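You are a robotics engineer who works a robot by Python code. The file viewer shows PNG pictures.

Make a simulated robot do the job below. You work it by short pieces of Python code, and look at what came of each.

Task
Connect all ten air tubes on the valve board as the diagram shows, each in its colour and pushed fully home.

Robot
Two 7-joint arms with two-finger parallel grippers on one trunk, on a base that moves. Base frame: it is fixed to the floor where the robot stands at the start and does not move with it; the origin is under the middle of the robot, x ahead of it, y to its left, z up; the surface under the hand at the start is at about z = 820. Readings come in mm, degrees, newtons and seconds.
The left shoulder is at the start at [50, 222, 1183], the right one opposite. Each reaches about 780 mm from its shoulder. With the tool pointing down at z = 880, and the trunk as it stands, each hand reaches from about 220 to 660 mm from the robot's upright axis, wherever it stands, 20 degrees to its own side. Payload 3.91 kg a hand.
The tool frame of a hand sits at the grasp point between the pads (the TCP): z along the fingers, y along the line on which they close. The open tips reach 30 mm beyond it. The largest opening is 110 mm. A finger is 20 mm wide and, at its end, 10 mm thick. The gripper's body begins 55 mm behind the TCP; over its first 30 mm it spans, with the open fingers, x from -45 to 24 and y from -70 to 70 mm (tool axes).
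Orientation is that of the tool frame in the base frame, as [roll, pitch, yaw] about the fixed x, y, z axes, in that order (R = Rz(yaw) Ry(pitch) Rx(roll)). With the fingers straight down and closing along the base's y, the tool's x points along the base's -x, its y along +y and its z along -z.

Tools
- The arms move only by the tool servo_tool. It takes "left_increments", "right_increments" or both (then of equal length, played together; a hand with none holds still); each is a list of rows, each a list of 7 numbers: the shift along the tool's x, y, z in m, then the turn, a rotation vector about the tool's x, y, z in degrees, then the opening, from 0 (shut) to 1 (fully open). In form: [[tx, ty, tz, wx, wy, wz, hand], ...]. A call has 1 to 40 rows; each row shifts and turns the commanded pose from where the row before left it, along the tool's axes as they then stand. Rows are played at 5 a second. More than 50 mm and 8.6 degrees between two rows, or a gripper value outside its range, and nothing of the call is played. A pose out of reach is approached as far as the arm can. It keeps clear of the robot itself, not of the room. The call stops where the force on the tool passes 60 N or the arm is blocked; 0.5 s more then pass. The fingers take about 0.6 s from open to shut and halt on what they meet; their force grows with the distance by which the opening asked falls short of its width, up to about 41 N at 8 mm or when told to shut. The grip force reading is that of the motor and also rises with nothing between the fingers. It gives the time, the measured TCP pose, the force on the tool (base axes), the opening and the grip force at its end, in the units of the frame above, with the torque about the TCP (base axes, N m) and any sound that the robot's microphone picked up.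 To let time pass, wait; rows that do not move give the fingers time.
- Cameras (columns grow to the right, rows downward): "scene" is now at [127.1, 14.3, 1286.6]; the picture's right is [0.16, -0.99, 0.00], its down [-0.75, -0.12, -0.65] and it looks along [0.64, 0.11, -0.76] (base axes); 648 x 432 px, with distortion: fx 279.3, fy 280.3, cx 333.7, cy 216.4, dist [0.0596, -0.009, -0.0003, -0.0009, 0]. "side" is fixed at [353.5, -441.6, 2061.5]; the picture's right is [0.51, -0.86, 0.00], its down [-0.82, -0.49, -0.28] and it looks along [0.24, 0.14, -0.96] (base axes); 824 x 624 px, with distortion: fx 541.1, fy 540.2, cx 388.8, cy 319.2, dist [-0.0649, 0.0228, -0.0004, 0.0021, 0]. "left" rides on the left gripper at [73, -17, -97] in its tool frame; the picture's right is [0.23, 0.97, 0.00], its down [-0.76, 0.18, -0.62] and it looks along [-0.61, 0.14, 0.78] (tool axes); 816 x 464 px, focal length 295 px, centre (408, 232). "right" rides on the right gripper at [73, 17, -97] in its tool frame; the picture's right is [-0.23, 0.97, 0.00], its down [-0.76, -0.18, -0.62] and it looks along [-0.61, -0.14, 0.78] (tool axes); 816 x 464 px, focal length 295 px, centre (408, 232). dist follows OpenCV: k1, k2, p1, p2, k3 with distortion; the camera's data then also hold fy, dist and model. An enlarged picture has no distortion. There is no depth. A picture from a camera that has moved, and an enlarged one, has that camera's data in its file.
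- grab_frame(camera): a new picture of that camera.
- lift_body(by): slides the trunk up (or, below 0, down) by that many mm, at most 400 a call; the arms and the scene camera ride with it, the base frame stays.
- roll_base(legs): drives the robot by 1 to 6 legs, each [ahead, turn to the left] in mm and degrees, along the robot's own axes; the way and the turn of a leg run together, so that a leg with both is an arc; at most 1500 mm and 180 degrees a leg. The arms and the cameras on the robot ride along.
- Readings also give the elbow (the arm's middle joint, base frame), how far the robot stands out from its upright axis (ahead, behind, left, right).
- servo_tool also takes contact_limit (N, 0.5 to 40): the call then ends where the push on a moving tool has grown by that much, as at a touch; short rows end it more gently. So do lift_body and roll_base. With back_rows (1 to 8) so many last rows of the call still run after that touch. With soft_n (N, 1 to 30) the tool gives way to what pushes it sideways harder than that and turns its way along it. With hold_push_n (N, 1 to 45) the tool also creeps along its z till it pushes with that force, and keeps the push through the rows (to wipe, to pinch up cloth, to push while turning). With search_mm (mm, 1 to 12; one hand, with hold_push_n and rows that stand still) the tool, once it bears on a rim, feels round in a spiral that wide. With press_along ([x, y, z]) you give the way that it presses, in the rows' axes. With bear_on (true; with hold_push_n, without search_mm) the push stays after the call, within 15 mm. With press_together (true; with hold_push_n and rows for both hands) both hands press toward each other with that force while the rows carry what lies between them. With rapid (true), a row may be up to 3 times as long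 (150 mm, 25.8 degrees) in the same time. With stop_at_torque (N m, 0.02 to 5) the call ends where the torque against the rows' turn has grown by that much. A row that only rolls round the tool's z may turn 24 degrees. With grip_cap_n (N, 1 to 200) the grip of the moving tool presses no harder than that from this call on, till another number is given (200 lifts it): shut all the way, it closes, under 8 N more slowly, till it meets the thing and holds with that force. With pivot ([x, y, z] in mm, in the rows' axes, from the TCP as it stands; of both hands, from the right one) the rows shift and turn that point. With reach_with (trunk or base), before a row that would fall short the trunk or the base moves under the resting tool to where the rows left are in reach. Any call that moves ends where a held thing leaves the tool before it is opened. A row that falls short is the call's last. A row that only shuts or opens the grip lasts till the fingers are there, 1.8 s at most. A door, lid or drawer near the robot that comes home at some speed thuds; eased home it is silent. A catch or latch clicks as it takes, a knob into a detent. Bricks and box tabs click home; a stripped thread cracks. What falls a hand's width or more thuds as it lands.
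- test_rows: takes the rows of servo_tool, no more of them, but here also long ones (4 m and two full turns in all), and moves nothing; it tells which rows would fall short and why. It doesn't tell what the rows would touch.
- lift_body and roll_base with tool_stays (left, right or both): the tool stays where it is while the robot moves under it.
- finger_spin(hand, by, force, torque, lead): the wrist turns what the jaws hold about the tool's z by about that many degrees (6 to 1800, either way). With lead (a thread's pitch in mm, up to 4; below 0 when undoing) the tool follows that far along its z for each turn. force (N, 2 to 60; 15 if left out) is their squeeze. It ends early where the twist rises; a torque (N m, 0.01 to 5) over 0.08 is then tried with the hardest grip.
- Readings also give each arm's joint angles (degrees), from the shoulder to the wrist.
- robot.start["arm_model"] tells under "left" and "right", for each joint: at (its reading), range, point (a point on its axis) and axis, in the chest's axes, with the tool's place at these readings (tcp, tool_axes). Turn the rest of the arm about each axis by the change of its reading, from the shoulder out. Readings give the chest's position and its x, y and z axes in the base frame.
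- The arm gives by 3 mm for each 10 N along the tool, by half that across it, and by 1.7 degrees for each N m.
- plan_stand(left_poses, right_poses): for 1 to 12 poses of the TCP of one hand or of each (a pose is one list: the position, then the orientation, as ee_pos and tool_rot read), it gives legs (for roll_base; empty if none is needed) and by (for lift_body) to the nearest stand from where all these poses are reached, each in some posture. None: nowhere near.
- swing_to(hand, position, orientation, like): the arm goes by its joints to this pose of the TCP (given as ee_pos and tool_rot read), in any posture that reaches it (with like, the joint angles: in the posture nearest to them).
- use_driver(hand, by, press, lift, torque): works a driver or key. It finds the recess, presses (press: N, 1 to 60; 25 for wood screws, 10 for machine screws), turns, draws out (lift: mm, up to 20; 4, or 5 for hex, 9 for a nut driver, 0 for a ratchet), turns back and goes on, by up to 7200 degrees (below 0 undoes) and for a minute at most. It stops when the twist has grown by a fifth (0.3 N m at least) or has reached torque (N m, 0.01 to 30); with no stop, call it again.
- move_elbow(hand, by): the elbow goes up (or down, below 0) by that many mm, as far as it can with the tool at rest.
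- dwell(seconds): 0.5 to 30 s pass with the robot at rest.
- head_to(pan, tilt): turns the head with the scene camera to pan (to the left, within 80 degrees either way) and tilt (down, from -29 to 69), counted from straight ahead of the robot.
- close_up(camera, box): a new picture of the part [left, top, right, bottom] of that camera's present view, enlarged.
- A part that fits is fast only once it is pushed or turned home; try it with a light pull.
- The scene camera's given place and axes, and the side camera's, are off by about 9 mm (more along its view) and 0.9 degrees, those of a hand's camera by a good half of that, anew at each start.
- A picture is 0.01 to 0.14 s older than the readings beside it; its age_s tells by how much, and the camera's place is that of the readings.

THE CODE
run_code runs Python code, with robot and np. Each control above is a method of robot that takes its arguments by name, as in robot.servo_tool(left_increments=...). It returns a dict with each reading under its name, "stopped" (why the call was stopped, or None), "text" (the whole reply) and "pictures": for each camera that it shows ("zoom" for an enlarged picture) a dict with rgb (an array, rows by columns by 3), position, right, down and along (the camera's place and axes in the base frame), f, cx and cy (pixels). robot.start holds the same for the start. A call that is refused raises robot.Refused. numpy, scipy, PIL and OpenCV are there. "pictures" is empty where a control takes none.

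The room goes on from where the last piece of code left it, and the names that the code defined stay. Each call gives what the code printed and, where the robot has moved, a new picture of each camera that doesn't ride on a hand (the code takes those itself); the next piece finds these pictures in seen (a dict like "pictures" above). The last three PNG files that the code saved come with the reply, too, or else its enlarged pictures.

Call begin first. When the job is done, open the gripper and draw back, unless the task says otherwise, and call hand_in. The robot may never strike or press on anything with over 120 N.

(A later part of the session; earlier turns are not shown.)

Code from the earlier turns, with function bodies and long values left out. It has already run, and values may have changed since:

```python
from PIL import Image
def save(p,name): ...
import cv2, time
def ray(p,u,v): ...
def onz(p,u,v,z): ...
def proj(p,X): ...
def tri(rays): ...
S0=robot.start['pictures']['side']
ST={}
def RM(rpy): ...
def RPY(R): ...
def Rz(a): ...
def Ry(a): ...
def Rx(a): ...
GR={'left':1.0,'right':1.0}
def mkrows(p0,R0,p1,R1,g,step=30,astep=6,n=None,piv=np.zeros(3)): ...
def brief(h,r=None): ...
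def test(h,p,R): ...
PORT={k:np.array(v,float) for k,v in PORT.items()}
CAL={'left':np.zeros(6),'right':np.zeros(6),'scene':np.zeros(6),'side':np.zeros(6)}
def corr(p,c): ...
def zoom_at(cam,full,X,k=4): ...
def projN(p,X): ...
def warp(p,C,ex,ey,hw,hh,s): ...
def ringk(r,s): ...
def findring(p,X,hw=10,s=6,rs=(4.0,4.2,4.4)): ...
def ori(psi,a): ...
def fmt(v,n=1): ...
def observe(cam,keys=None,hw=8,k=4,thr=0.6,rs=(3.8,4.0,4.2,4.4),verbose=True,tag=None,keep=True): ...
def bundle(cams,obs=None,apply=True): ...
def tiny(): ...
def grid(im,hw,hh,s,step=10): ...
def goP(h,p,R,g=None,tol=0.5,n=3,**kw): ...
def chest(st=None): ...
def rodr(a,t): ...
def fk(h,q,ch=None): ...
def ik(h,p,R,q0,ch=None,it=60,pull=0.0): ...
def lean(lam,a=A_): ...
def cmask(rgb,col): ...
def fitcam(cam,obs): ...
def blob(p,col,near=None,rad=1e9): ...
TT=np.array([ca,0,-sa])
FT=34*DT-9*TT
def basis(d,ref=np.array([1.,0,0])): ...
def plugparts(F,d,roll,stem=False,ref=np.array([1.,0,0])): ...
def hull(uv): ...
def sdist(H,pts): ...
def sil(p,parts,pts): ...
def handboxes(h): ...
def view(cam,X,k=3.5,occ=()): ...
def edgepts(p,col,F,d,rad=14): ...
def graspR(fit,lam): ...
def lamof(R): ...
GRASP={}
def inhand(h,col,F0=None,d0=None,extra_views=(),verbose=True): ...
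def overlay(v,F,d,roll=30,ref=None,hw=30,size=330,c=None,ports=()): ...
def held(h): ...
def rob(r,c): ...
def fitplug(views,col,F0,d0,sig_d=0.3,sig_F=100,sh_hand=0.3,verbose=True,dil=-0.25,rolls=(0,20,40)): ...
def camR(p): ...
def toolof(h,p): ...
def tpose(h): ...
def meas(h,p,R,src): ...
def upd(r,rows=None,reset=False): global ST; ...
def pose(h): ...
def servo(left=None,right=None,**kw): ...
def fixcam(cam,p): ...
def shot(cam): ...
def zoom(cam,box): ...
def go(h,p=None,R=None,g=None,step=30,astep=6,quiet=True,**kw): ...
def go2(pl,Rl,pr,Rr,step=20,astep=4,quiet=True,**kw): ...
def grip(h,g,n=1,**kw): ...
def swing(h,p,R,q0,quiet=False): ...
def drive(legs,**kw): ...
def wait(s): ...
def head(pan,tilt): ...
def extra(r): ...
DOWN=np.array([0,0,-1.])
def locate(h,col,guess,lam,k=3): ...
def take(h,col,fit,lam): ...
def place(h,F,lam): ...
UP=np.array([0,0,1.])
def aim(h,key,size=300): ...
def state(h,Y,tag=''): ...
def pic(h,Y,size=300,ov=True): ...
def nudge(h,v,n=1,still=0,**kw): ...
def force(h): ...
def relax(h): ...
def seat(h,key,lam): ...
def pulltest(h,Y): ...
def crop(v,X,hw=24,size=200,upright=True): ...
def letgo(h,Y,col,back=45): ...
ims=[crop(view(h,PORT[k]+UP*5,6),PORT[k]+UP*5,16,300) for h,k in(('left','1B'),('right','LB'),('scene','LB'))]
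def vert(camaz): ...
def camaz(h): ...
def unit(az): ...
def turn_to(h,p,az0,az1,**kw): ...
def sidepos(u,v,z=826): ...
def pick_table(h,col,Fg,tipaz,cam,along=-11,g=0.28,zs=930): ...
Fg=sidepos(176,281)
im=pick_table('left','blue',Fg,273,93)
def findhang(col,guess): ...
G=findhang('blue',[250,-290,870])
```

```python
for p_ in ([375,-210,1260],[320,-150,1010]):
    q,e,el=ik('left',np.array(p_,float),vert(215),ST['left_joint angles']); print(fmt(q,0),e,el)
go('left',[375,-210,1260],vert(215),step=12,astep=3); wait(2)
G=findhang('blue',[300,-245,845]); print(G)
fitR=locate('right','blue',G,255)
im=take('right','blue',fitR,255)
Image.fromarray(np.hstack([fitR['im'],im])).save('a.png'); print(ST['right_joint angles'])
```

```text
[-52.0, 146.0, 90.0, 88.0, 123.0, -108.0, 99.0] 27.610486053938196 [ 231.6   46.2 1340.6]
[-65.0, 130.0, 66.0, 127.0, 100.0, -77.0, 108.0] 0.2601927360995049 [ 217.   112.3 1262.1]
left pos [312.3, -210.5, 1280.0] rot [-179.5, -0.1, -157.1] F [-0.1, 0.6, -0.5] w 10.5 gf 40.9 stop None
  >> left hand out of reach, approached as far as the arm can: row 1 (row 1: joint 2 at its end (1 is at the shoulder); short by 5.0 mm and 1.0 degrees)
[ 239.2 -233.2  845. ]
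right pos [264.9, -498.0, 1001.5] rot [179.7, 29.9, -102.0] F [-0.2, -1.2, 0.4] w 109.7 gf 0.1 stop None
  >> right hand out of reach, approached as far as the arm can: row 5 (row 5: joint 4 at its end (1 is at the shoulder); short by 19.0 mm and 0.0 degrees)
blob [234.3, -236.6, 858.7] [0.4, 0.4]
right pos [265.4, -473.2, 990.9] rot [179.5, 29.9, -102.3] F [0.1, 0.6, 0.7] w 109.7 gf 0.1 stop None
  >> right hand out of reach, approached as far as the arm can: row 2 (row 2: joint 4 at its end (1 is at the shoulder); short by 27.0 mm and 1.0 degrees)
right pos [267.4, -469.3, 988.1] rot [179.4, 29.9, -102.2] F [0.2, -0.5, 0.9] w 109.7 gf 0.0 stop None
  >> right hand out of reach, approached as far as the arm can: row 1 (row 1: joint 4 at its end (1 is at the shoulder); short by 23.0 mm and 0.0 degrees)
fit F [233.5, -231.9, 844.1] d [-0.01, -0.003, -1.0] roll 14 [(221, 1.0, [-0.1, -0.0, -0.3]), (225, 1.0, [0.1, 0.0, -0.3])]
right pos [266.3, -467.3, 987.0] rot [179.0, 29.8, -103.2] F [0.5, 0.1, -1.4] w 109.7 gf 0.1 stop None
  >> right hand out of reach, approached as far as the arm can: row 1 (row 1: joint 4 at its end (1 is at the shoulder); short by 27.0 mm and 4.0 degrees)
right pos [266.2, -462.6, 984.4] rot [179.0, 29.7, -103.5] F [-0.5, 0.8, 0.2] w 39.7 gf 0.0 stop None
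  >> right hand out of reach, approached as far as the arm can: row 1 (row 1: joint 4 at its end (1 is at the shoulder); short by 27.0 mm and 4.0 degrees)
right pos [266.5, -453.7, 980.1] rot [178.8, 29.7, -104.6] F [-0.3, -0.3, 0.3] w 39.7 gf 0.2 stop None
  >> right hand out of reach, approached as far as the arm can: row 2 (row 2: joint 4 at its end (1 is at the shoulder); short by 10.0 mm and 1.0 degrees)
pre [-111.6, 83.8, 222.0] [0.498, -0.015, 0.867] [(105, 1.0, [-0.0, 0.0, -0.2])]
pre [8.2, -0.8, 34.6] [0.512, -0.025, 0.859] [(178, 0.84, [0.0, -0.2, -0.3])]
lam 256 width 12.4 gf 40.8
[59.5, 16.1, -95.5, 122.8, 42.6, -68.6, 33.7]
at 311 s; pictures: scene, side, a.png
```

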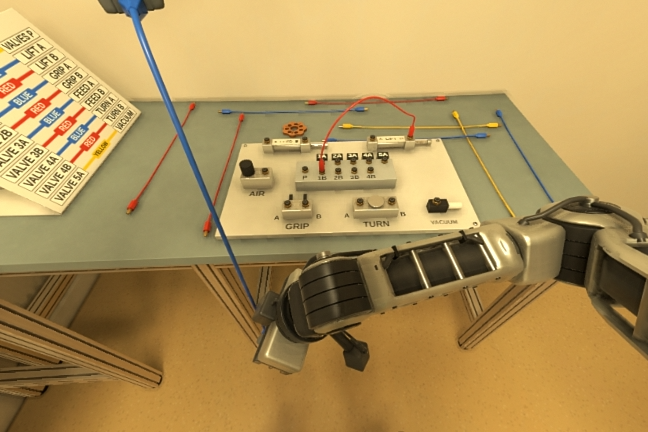

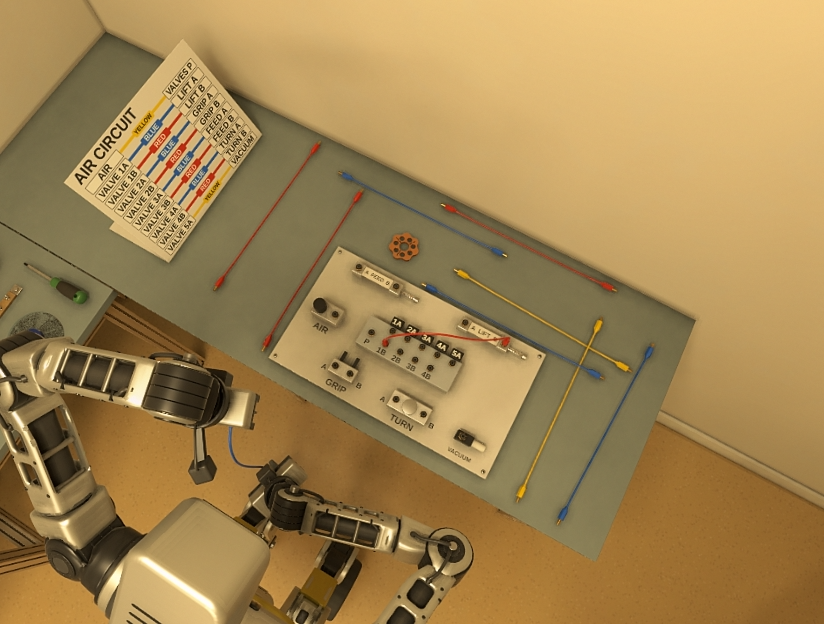

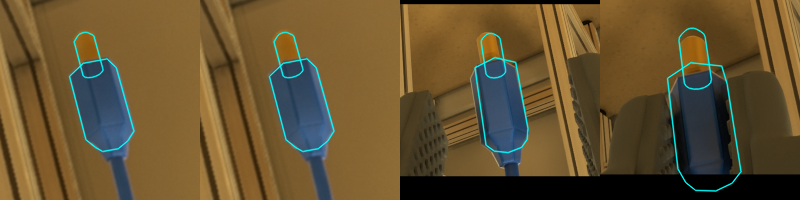

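```python
class Short(Exception): pass
def go(h,p=None,R=None,g=None,step=30,astep=6,quiet=True,**kw):
    p0,R0=pose(h)
    p=p0 if p is None else np.array(p,float)
    if R is None:R=R0
    if g is not None: GR[h]=g
    rows=mkrows(p0,R0,p,R,GR[h],step,astep)
    for i in range(0,len(rows),40):
        r=servo(**{h:rows[i:i+40]},**kw)
        if r['stopped'] or 'out of reach' in r['text']: break
    bad=np.linalg.norm(pose(h)[0]-p)>6
    if not quiet or r['stopped'] or bad: brief(h); extra(r)
    if bad and not('contact_limit' in kw and r['stopped']): print(ST[h+'_joint angles']); raise Short(h)
    return r
def go2(pl,Rl,pr,Rr,step=20,astep=4,quiet=True,**kw):
    L=pose('left');Rr0=pose('right')
    n=max(len(mkrows(*L,pl,Rl,0,step,astep)),len(mkrows(*Rr0,pr,Rr,0,step,astep)))
    a=mkrows(*L,pl,Rl,GR['left'],n=n); b=mkrows(*Rr0,pr,Rr,GR['right'],n=n)
    for i in range(0,n,40):
        r=servo(a[i:i+40],b[i:i+40],**kw)
        if r['stopped'] or 'out of reach' in r['text']: break
    bad=np.linalg.norm(pose('left')[0]-pl)>6 or np.linalg.norm(pose('right')[0]-pr)>6
    if not quiet or r['stopped'] or bad: brief('left');brief('right');extra(r)
    if bad: print(ST['left_joint angles'],ST['right_joint angles']); raise Short('both')
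    return r
def take(h,col,fit,lam):
    Rg=graspR(fit,lam); pg=fit['F']-Rg@FT; t=Rg@TT
    go(h,pg+t*42,Rg); go(h,pg+t*40,Rg,g=0.36); go(h,pg,Rg,step=10)
    for i in range(3):
        v=view(h,fit['F']-10*fit['d'],4,(h,)); f2=fitplug([v],col,fit['F'],fit['d'],sig_d=0.03,sig_F=1.0,rolls=(fit['roll'],),verbose=False)
        p,R=pose(h); Ft=R.T@(f2['F']-p); dt=R.T@f2['d']; print('pre',fmt(Ft),fmt(dt,3),f2['q'])
        e=Ft-FT
        if f2['q'][0][1]<0.8 or f2['q'][0][0]<60 or np.linalg.norm(e)>10:
            Image.fromarray(f2['im']).save('a.png'); raise RuntimeError('bad fit')
        if np.linalg.norm(e)<1.6 or i==2: break
        go(h,p+R@e,R)
    grip(h,0); Ft[1]=0; dt[1]=0; GRASP[h]=(Ft,dt/np.linalg.norm(dt))
    print('lam',round(lamof(R)),'width',ST[h+'_gripper_width'],'gf',ST[h+'_grip_force'])
    F_,d_,y_=held(h); v=view(h,F_,5); F_,d_,y_=held(h)
    return np.hstack([f2['im'],overlay(v,F_,d_,30,y_,size=200,hw=22)])
F_,d_,y_=held('right'); grip('right',0.6); p,R=pose('right'); wait(1.5)
V=[view('right',F_+UP*10,4,('right',))]
go('right',p+R@TT*35+UP*20+R[:,1]*12,R,step=10); V.append(view('right',F_+UP*10,4,('right',)))
fitR=fitplug(V,'blue',F_,DOWN,sig_d=0.1)
im=take('right','blue',fitR,240)
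Image.fromarray(np.hstack([fitR['im'],im])).save('a.png'); print(ST['right_joint angles'])
```

```text
fit F [236.3, -231.4, 848.5] d [0.023, 0.029, -0.999] roll 40 [(175, 0.99, [-1.2, -0.3, -0.3]), (182, 0.99, [1.2, 0.3, -0.3])]
pre [12.2, -2.1, 34.2] [0.517, -0.005, 0.856] [(186, 1.0, [0.3, 0.2, -0.2])]
pre [8.4, -1.1, 34.1] [0.501, -0.02, 0.865] [(183, 0.84, [0.3, 0.1, -0.2])]
lam 260 width 11.2 gf 41.0
[59.5, 18.6, -95.8, 123.6, 41.9, -65.2, 28.6]
at 321 s; pictures: scene, side, a.png
```

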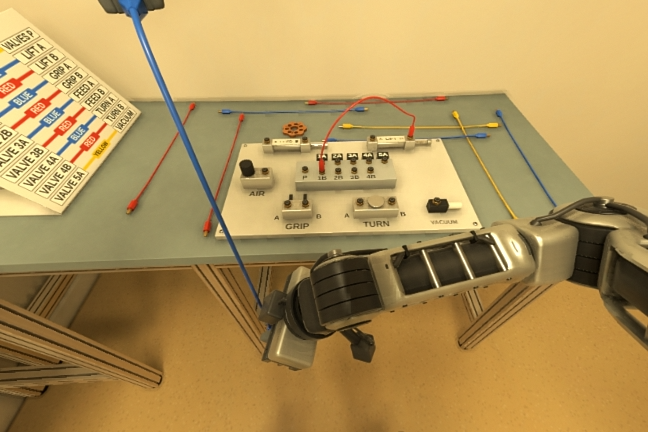

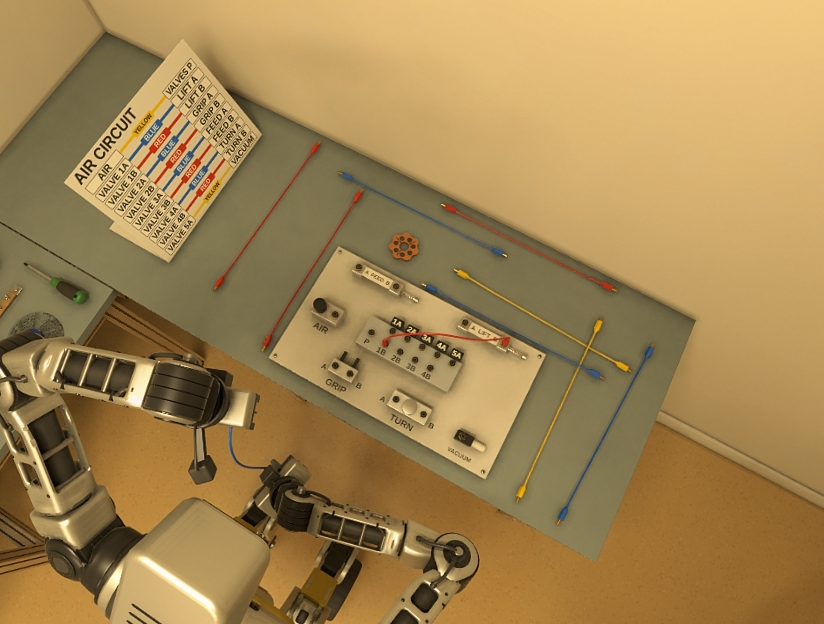

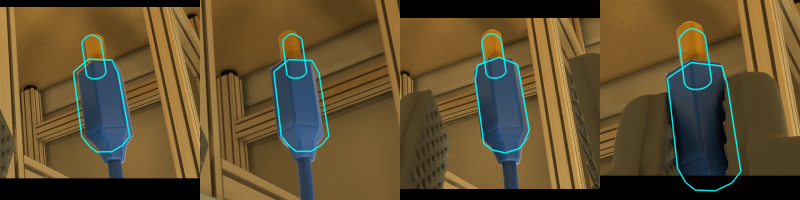

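```python
def cmask(rgb,col):
    r,g,b=[rgb[...,i].astype(np.float32) for i in range(3)]
    if col=='red': return (r>2.0*g+5)&(r>60)
    if col=='blue': return (b>0.47*(r+g)+1)&(b>25)
    if col=='yellow': return (b<0.22*g+2)&(g>0.58*r)&(g<0.9*r)&(r>90)
def refine(h,apply=True,rng=3.5):
    F_,d_,y_=held(h); v=view(h,F_+4*d_,6); F_,d_,y_=held(h)
    im=cv2.GaussianBlur(v['rgb'].astype(np.float32),(0,0),1.2)+8; L=np.log(im)
    feat=np.stack([(L[...,2]-L[...,1])*1.0,(L[...,0]-L[...,1])*1.5,L[...,1]*0.5],-1)
    H=hull(projN(v,plugparts(F_,d_,0,True,y_)[3])); sc=v['f']/((F_+8*d_-v['position'])@v['along']); c=H.mean(0)
    a=projN(v,F_); u=projN(v,F_+13*d_)-a; Ln=np.linalg.norm(u); u/=Ln
    P=[];N=[];Wt=[]
    for A,B in zip(H,np.roll(H,-1,0)):
        l=np.linalg.norm(B-A); n=np.array([(B-A)[1],-(B-A)[0]])/l; n*=np.sign(n@(A-c)); k=max(1,int(l/2))
        for t in (np.arange(k)+.5)/k:
            q=A+(B-A)*t
            if (q-a)@u>0.55*Ln: P.append(q);N.append(n);Wt.append(l/k*(1+abs(n@u)))
    P,N,Wt=map(np.array,(P,N,Wt)); s=np.arange(-int(rng*sc),int(rng*sc)+1); S=np.stack(np.meshgrid(s,s),-1).reshape(-1,1,2)
    def samp(Q): Q=Q.astype(np.float32); return cv2.remap(feat,Q[...,0],Q[...,1],cv2.INTER_LINEAR)
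    fi=samp(P+S-N*2.5); fo=samp(P+S+N*2.5); D=np.minimum(np.linalg.norm(fi-fo,axis=-1),0.45)*(1/(1+np.exp((fi[...,0]+0.8)*6)))
    score=(D*Wt).sum(1)/Wt.sum(); i=np.argmax(score); sh=S[i,0]/sc
    dw=sh[0]*v['right']+sh[1]*v['down']; p,R=pose(h)
    print('refine',fmt(R.T@dw),'score %.2f'%score[i])
    if apply and score[i]>0.15: GRASP[h]=(GRASP[h][0]+R.T@dw,GRASP[h][1])
    F_,d_,y_=held(h); return overlay(v,F_,d_,30,y_,size=200,hw=18,c=F_+2*d_)
i1=refine('right')
go('right',[300,-330,960],lean(265,20),step=15)
try: go2([305,-170,1080],vert(205),[310,-440,1180],vert(270),step=15,astep=3)
except Short: pass
i2=refine('right'); Image.fromarray(np.hstack([i1,i2])).save('a.png'); print(ST['left_joint angles'])
```

```text
refine [1.3, -0.2, 1.0] score 0.30
refine [0.0, -0.1, -0.0] score 0.27
[-52.5, 133.7, 67.9, 126.9, 114.1, -80.5, 98.4]
at 327 s; pictures: scene, side, a.png
```

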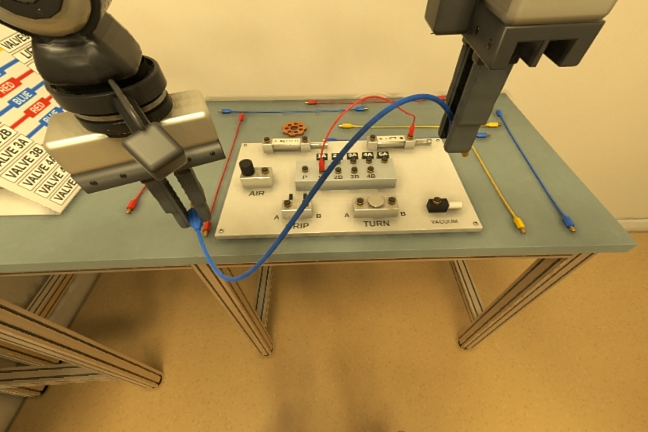

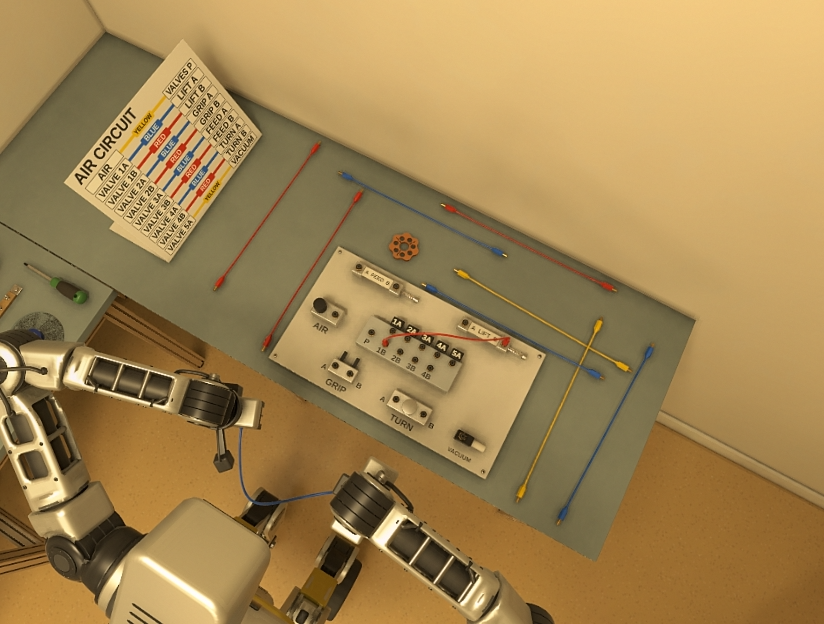

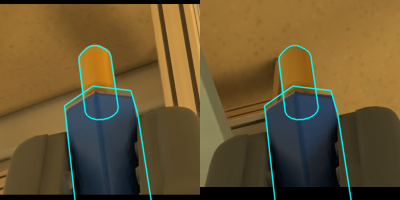

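```python
QL=[72,60,-75,115,95,-65,-20]; QR=[72,60,-75,115,95,-65,-20]
grip('left',0.5); wait(0.5)
go('right',[320,-450,1230],vert(270),step=15)
swing('left',[380,-110,1040],lean(100),QL)
def hang_guess(h):
    p,R=pose(h); return p-R[:,0]*72+[0,0,-378]
wait(1); G=findhang('blue',hang_guess('right')); print(G)
fitL=locate('left','blue',G,100)
im=take('left','blue',fitL,95); i2=refine('left')
Image.fromarray(np.hstack([fitL['im'],im,i2])).save('a.png'); print(ST['left_joint angles'])
```

```text
ik [77.0, 70.0, -70.0, 115.0, 107.0, -74.0, -37.0] 0.2 [145.0, 168.0, 1162.0]
left pos [381.0, -110.6, 1038.5] rot [-180.0, 30.0, 100.3] F [-0.7, 0.1, 0.0] w 54.7 gf 0.1 stop None
[72.2, 69.2, -65.4, 115.2, 105.2, -75.4, -36.4]
[ 317.7 -312.2  852.4]
blob [317.6, -361.0, 856.5] [0.6, 0.6]
fit F [319.2, -369.4, 843.2] d [-0.088, 0.002, -0.996] roll 39 [(195, 1.0, [-0.1, 0.5, -0.2]), (199, 1.0, [0.1, -0.5, -0.2])]
pre [7.9, 1.2, 34.3] [0.483, 0.005, 0.876] [(159, 0.97, [-0.0, -0.1, -0.4])]
pre [8.5, 0.1, 34.0] [0.482, 0.006, 0.876] [(162, 0.96, [-0.0, -0.2, -0.4])]
lam 81 width 10.9 gf 41.1
refine [-0.4, -0.2, -0.3] score 0.32
[60.6, 25.9, -83.3, 104.2, 80.2, -63.8, -25.6]
at 347 s; pictures: scene, side, a.png
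```

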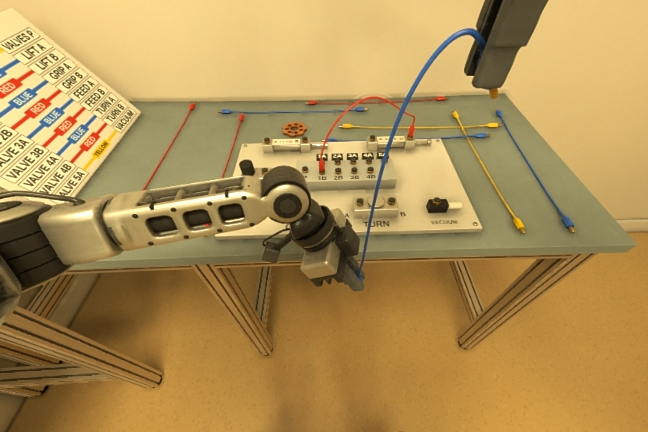

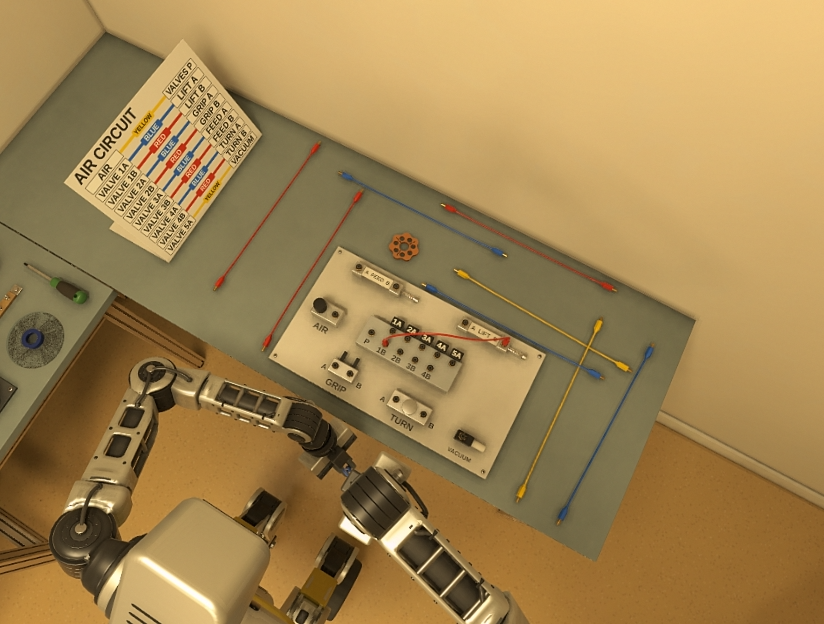

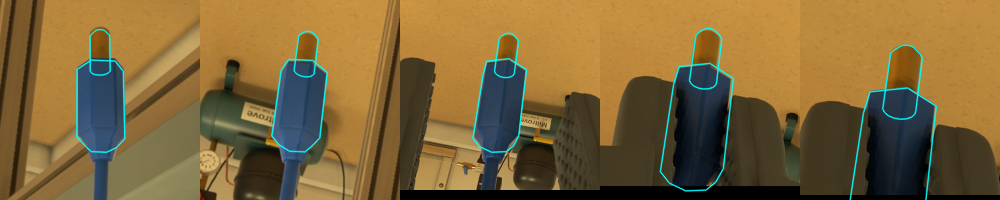

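```python
go2(*place('left',[360,-250,1060],100),*place('right',[390,-470,1060],285),step=15,astep=3)
def P6(p,R): return [float(x) for x in p]+[float(x) for x in RPY(R)]
for lam in (300,315,330):
    r=robot.plan_stand(left_poses=[P6(*place('left',PORT['1A'],110))],right_poses=[P6(*place('right',PORT['LA'],lam)),P6(*place('right',PORT['LA']+UP*150,lam))]); print(lam,r['text'])
for F,cam in (([1010,-700,852],0),([1010,-700,852],90),([940,30,852],90)):
    r=robot.plan_stand(right_poses=[P6(F,vert(cam))]); print(F,r['text'])
drive([[205,0]]); print(ST['stands out'])
```

```text
300 legs: [[0.0, -18.4], [237.2, 0.0], [0.0, 48.4]]
by: -100.0
315 legs: [[225.0, 0.0], [0.0, 30.0]]
by: -100.0
330 legs: [[225.0, 0.0], [0.0, 30.0]]
by: -100.0
[1010, -700, 852] legs: [[0.0, -53.1], [1125.0, 0.0], [0.0, 143.1]]
by: -100.0
[1010, -700, 852] legs: [[0.0, -53.1], [1125.0, 0.0], [0.0, 143.1]]
by: -100.0
[940, 30, 852] legs: None
by: None
base [190.0, -326.3, 0.6] None
[489.0, 293.0, 497.0, 515.0]
at 353 s; pictures: scene, side
```

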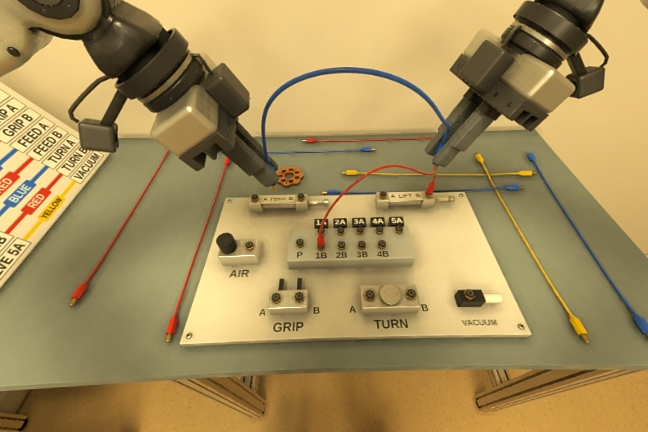

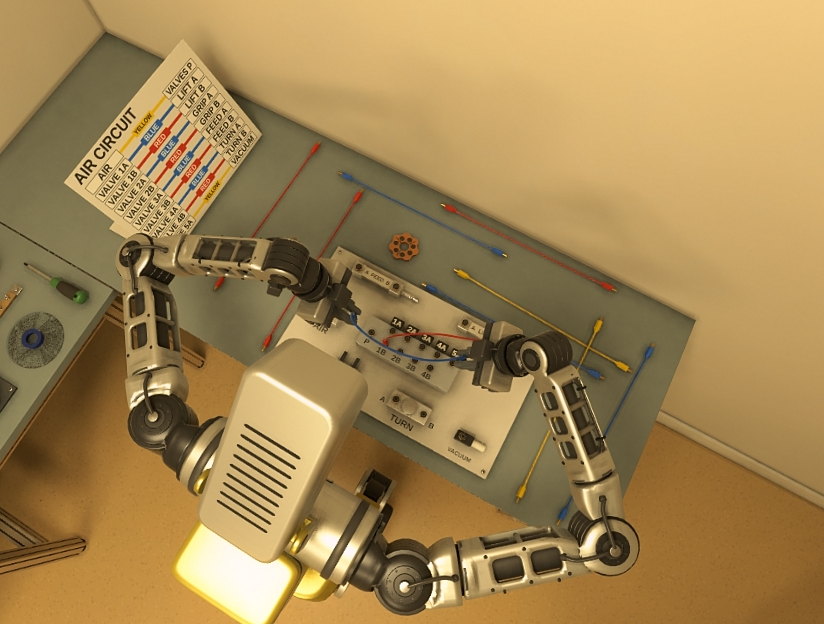

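```python
drive([[0,16]]); head(-16,52)
go2(*place('left',PORT['1A']+[25,0,150],110),*place('right',PORT['LA']+[30,0,165],322),step=15,astep=3)
go2(*place('left',PORT['1A']+[10,0,50],110),*place('right',PORT['LA']+[15,0,55],322),step=10,astep=3)
print(ST['left_joint angles'],ST['right_joint angles'])
Image.fromarray(np.vstack([shot('left')['rgb'][:330,150:670],shot('right')['rgb'][:330,150:670]])).save('a.png')
```

```text
base [188.3, -325.7, 16.6] None
[73.9, 11.5, -80.0, 87.1, 81.1, -68.0, -14.5] [82.6, 42.3, -87.5, 58.2, 114.9, -95.1, -109.5]
at 362 s; pictures: scene, side, a.png
```

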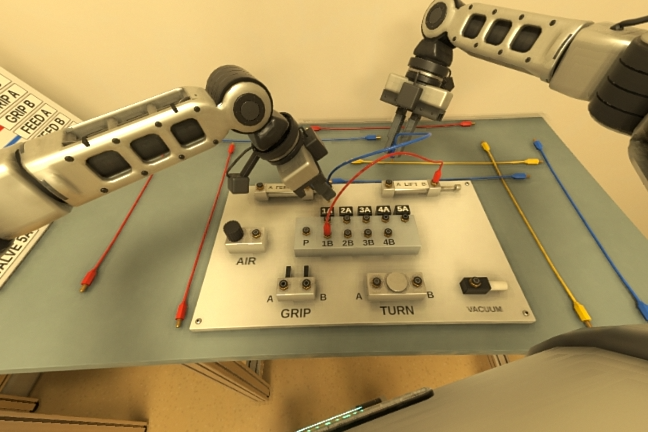

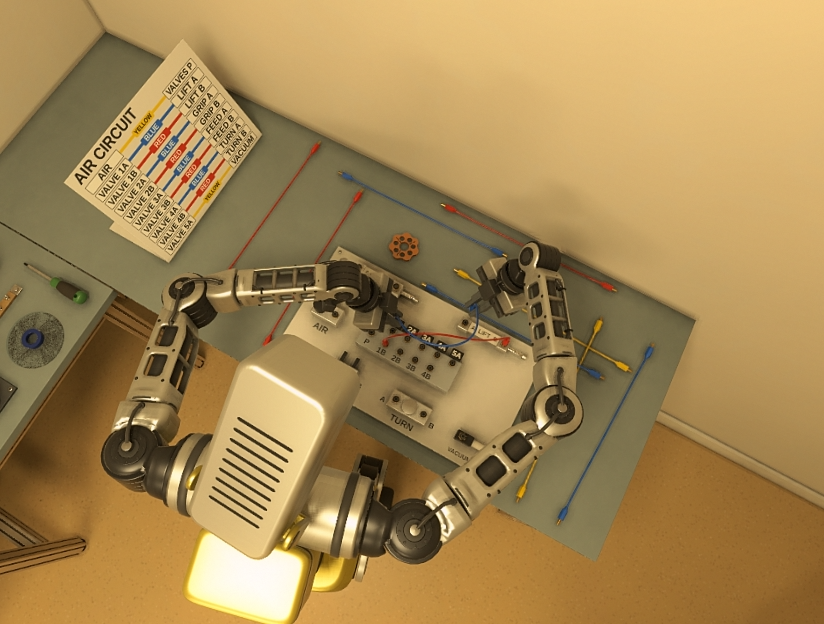

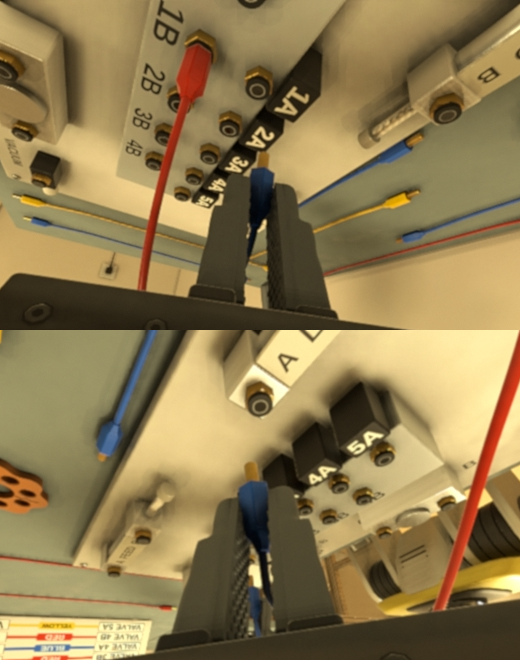

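```python
go2(*place('left',PORT['1A']+[10,50,110],150),*place('right',PORT['LA']+[35,-20,120],290),step=10,astep=3)
wait(1); a=zoom('scene',[230,60,530,260])['rgb']; b=zoom('side',[330,240,570,420])['rgb']
go2(*place('left',PORT['1A']+[10,10,60],160),*place('right',PORT['LA']+[30,0,100],285),step=10,astep=3)
wait(1); c=zoom('scene',[230,60,530,260])['rgb']; d_=zoom('side',[330,240,570,420])['rgb']
rs=lambda im,h=300: cv2.resize(im,(int(im.shape[1]*h/im.shape[0]),h),interpolation=cv2.INTER_AREA)
Image.fromarray(np.vstack([np.hstack([rs(a),rs(b)]),np.hstack([rs(c),rs(d_)])])).save('a.png')
```

```text
at 369 s; pictures: scene, side, a.png
```

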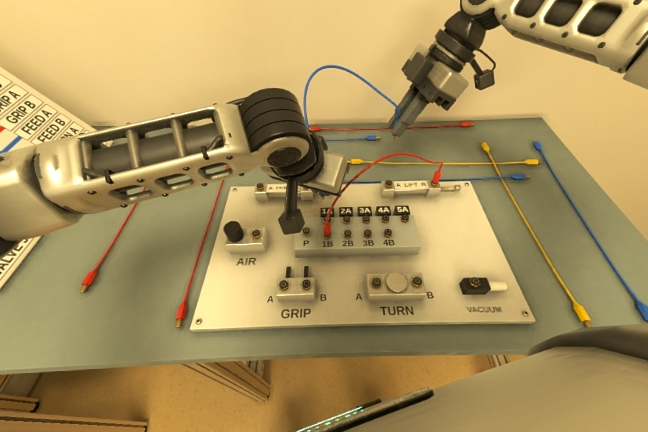

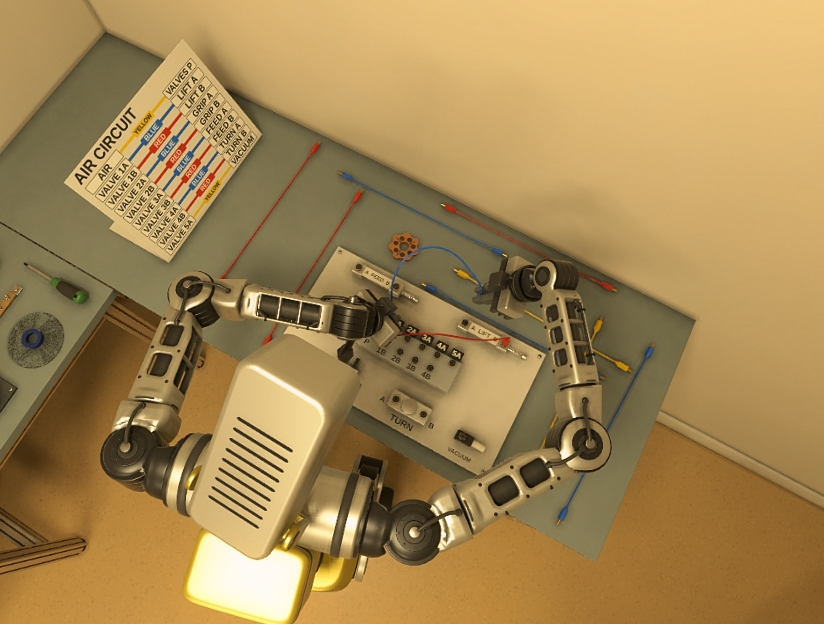

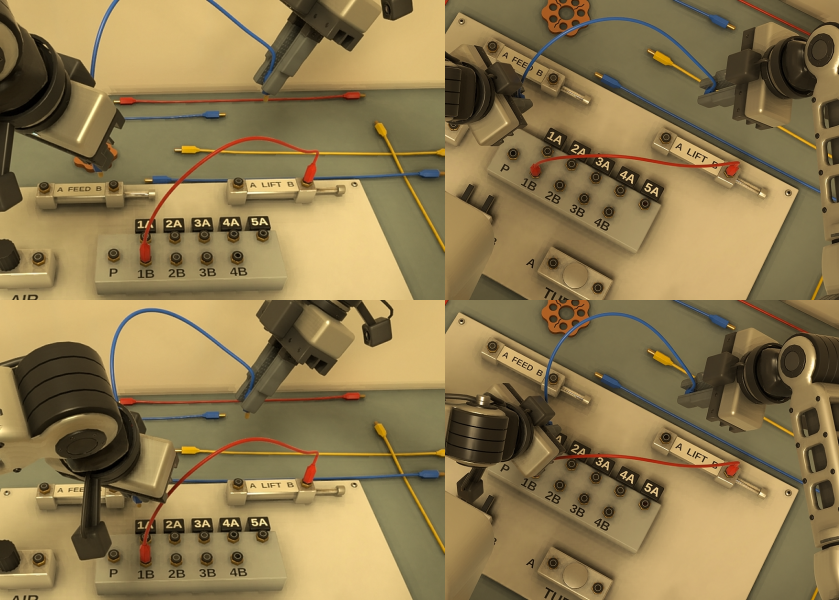

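```python
def look(name='a.png',extra_=None):
    a=view('scene',np.array([620,-350,900.]),2.1)['rgb']; b=zoom('side',[280,220,560,450])['rgb']
    ims=[rs(a,380),rs(b,380)]
    im=np.hstack(ims)
    if extra_ is not None:
        e=extra_; W=max(im.shape[1],e.shape[1]); pad=lambda x:np.pad(x,((0,0),(0,W-x.shape[1]),(0,0))); im=np.vstack([pad(im),pad(e)])
    Image.fromarray(im).save(name)
go2(*place('left',PORT['1A']+[3,0,45],115),*place('right',PORT['LA']+[8,0,50],312),step=10,astep=3)
wait(1); look()
```

```text
at 373 s; pictures: scene, side, a.png
```

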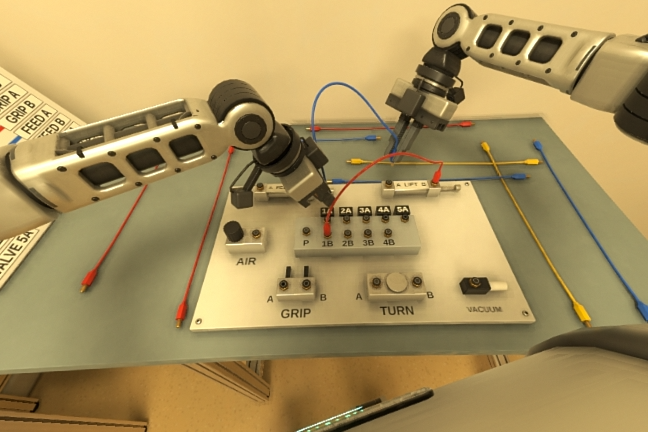

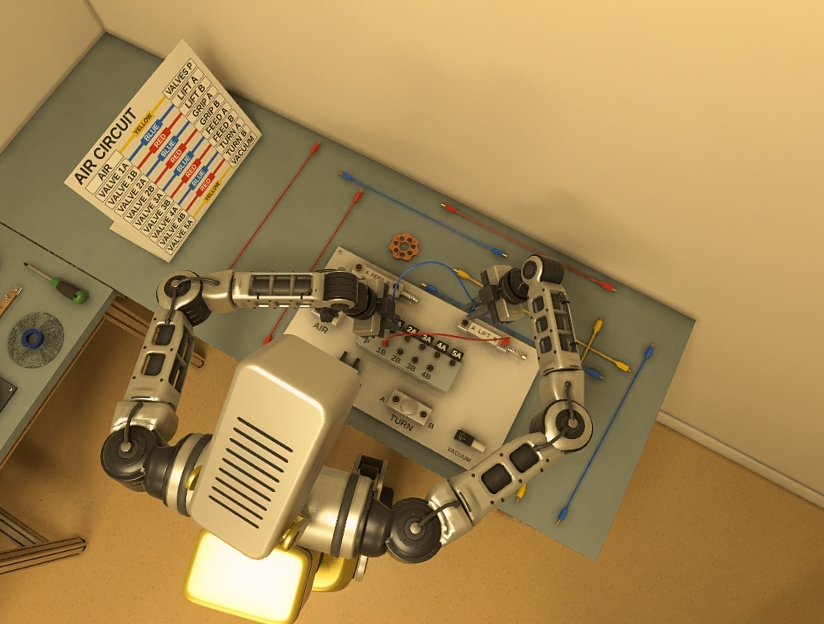

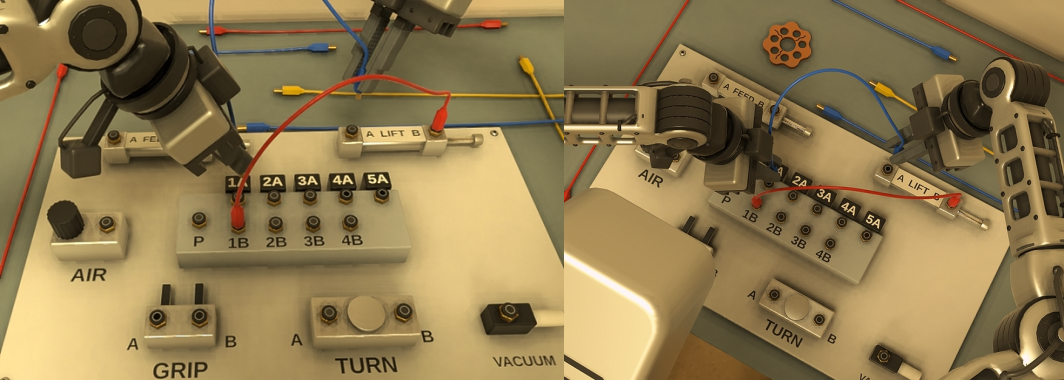

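```python
DONE={'1B':1,'LB':1}
def connect(h,key,lam,col,back=45):
    snap,Y,im=seat(h,key,lam)
    if not snap: Image.fromarray(im).save('b.png'); raise RuntimeError('no snap at '+key)
    if not pulltest(h,Y): Image.fromarray(im).save('b.png'); raise RuntimeError('pull test doubtful at '+key)
    DONE[key]=1
    return np.hstack([im,letgo(h,Y,col,back)])
i1=connect('left','1A',113,'blue')
i2=connect('right','LA',312,'blue')
look(extra_=rs(np.hstack([i1,i2]),177))
```

```text
1A ring score 0.91 off [0.3, -0.5] tip-ring [-0.3, 0.3, 9.5]
1A ring score 0.77 off [-0.5, 0.3] tip-ring [0.3, -0.4, 3.3]
  >> the left tool went since the first touch: [-1.9, -5.6, -9.1] | stopped in row 3 (left hand): it sank and bears again, or is held from two sides; the commanded pose is now the measured one
in face-port [-1.1, -7.3, 7.5] F [-0.1, 0.1, 2.5] M [-0.02, -0.02, 0.0] w 10.9 | stopped in row 3 (left hand): it sank and bears again, or is held from
Traceback (most recent call last):
  File "code51", line 9, in <module>
    i1=connect('left','1A',113,'blue')
  File "code51", line 5, in connect
    if not snap: Image.fromarray(im).save('b.png'); raise RuntimeError('no snap at '+key)
                                                    ^^^^^^^^^^^^^^^^^^^^^^^^^^^^^^^^^^^^^
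RuntimeError: no snap at 1A
at 383 s; pictures: scene, side, b.png
```

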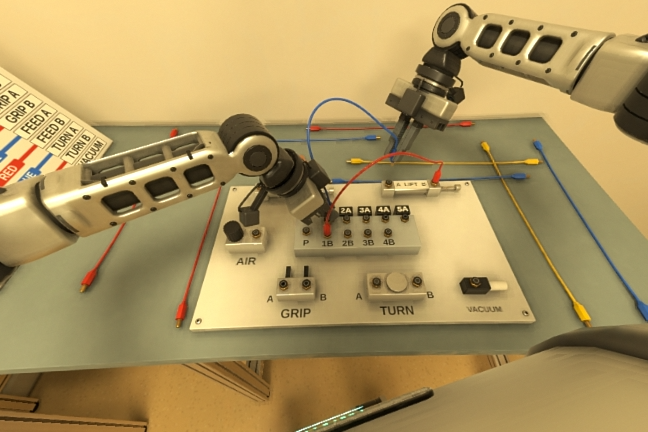

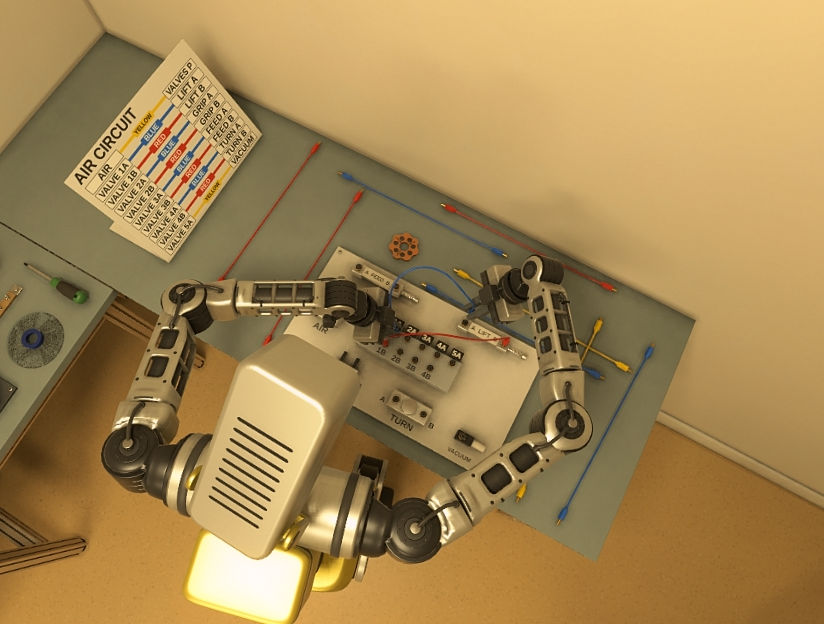

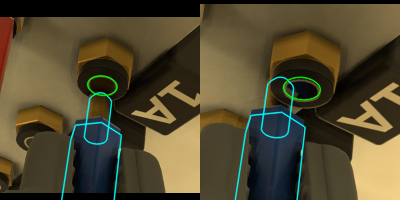

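```python
g0=(GRASP['left'][0].copy(),GRASP['left'][1].copy())
nudge('left',UP*14,n=3,still=2); brief('left'); shot('left')
go('left',*place('left',PORT['1A']+UP*20,113),step=5,contact_limit=5)
i0=refine('left',apply=False)
F_,d_,y_=held('left'); ims=[]
for cam in('left','right','scene'):
    v=view(cam,F_+8*d_,6); F_,d_,y_=held('left'); ims.append(overlay(v,F_,d_,30,y_,size=330,hw=26,c=F_+8*d_,ports=[PORT['1A'],PORT['2A'],PORT['P']]))
Image.fromarray(np.hstack(ims)).save('a.png')
observe('left',keep=False); observe('right',keep=False); observe('scene',keep=False,k=6)
```

```text
left pos [625.6, -299.5, 928.2] rot [179.9, 30.5, 112.4] F [0.6, -0.1, 0.2] w 10.9 gf 41.6 stop None
refine [0.3, -0.2, 0.3] score 0.21
left {'P': [0.1, 0.1], '2B': [-0.3, 0.0], '3B': [-0.4, -0.4], '4B': [-0.4, -0.3], '1A': [-0.3, 0.2], '2A': [-0.4, 0.3], '3A': [-0.3, -0.2], '4A': [-0.3, 0.3], 'TA': [-1.1, -1.0], 'TB': [-1.2, -1.9], 'FB': [0.7, -0.2]}
right {'2B': [1.4, -1.0], '3B': [0.4, -0.0], '4B': [0.2, 0.4], '3A': [0.2, 0.1], '4A': [0.4, 0.2], '5A': [-0.2, 0.5], 'FB': [0.7, -0.3], 'LA': [0.7, 0.1]}
scene {'AIR': [1.5, 0.3], 'P': [0.4, -0.3], '2B': [0.1, -0.4], '3B': [0.1, -0.4], '4B': [0.1, -0.3], '2A': [0.0, -0.3], '3A': [0.1, -0.4], '4A': [0.1, -0.3], '5A': [-0.1, -0.3], 'GA': [0.2, 0.5], 'GB': [-0.8, 0.1], 'TA': [0.1, -0.1], 'TB': [0.1, -0.7], 'VAC': [1.5, 0.0], 'LA': [0.1, -0.3]}
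at 385 s; pictures: scene, side, a.png
```

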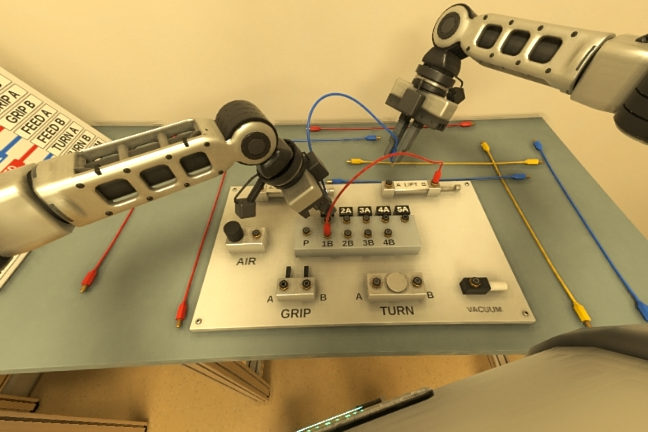

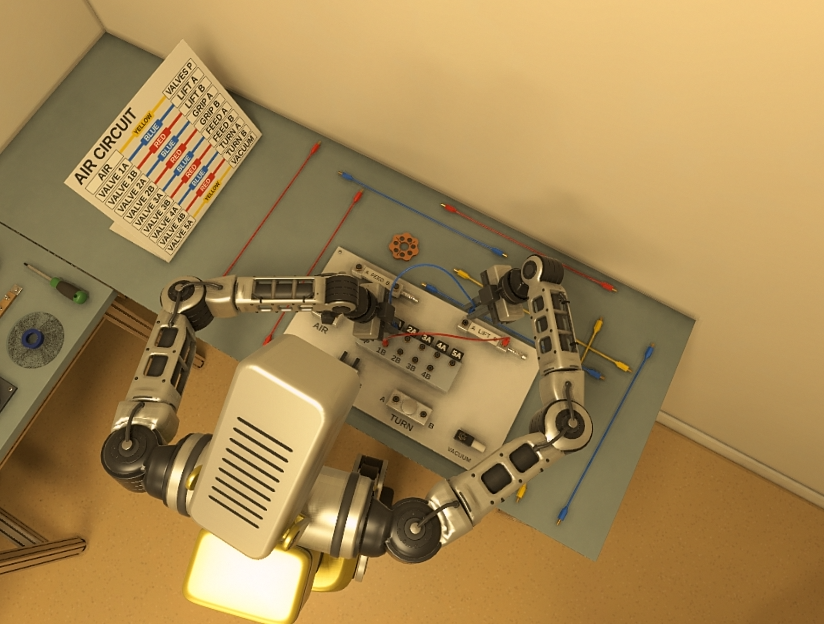

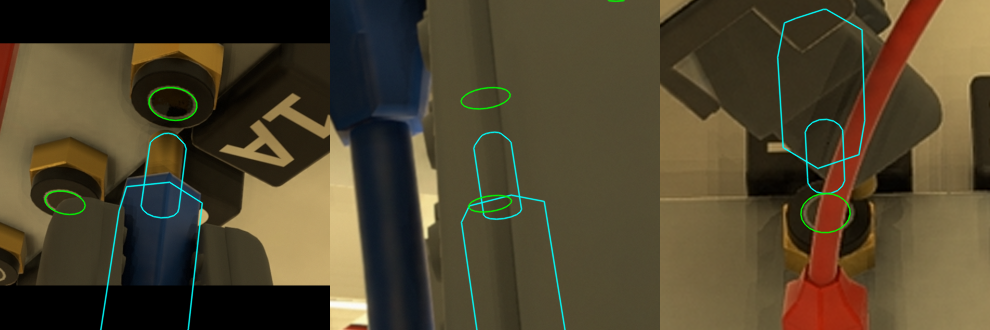

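```python
go2(*place('left',[640,-270,1030],150),*place('right',[740,-470,1040],280),step=10,astep=3); wait(1)
VW={}; rows_=[]
for h in('left','right'):
    ims=[]
    for cam in('left','right','scene'):
        F_,d_,y_=held(h); v=view(cam,F_+3*d_,6); F_,d_,y_=held(h); VW[h,cam]=v; ims.append(overlay(v,F_,d_,30,y_,size=350,hw=26,c=F_-3*d_))
    rows_.append(np.hstack(ims))
Image.fromarray(np.vstack(rows_)).save('a.png'); print(GRASP)
```

```text
{'right': (array([ 9.7, -0.3, 35.1]), array([0.5, 0. , 0.9])), 'left': (array([ 8.1, -0.2, 33.7]), array([0.5, 0. , 0.9]))}
at 389 s; pictures: scene, side, a.png
```

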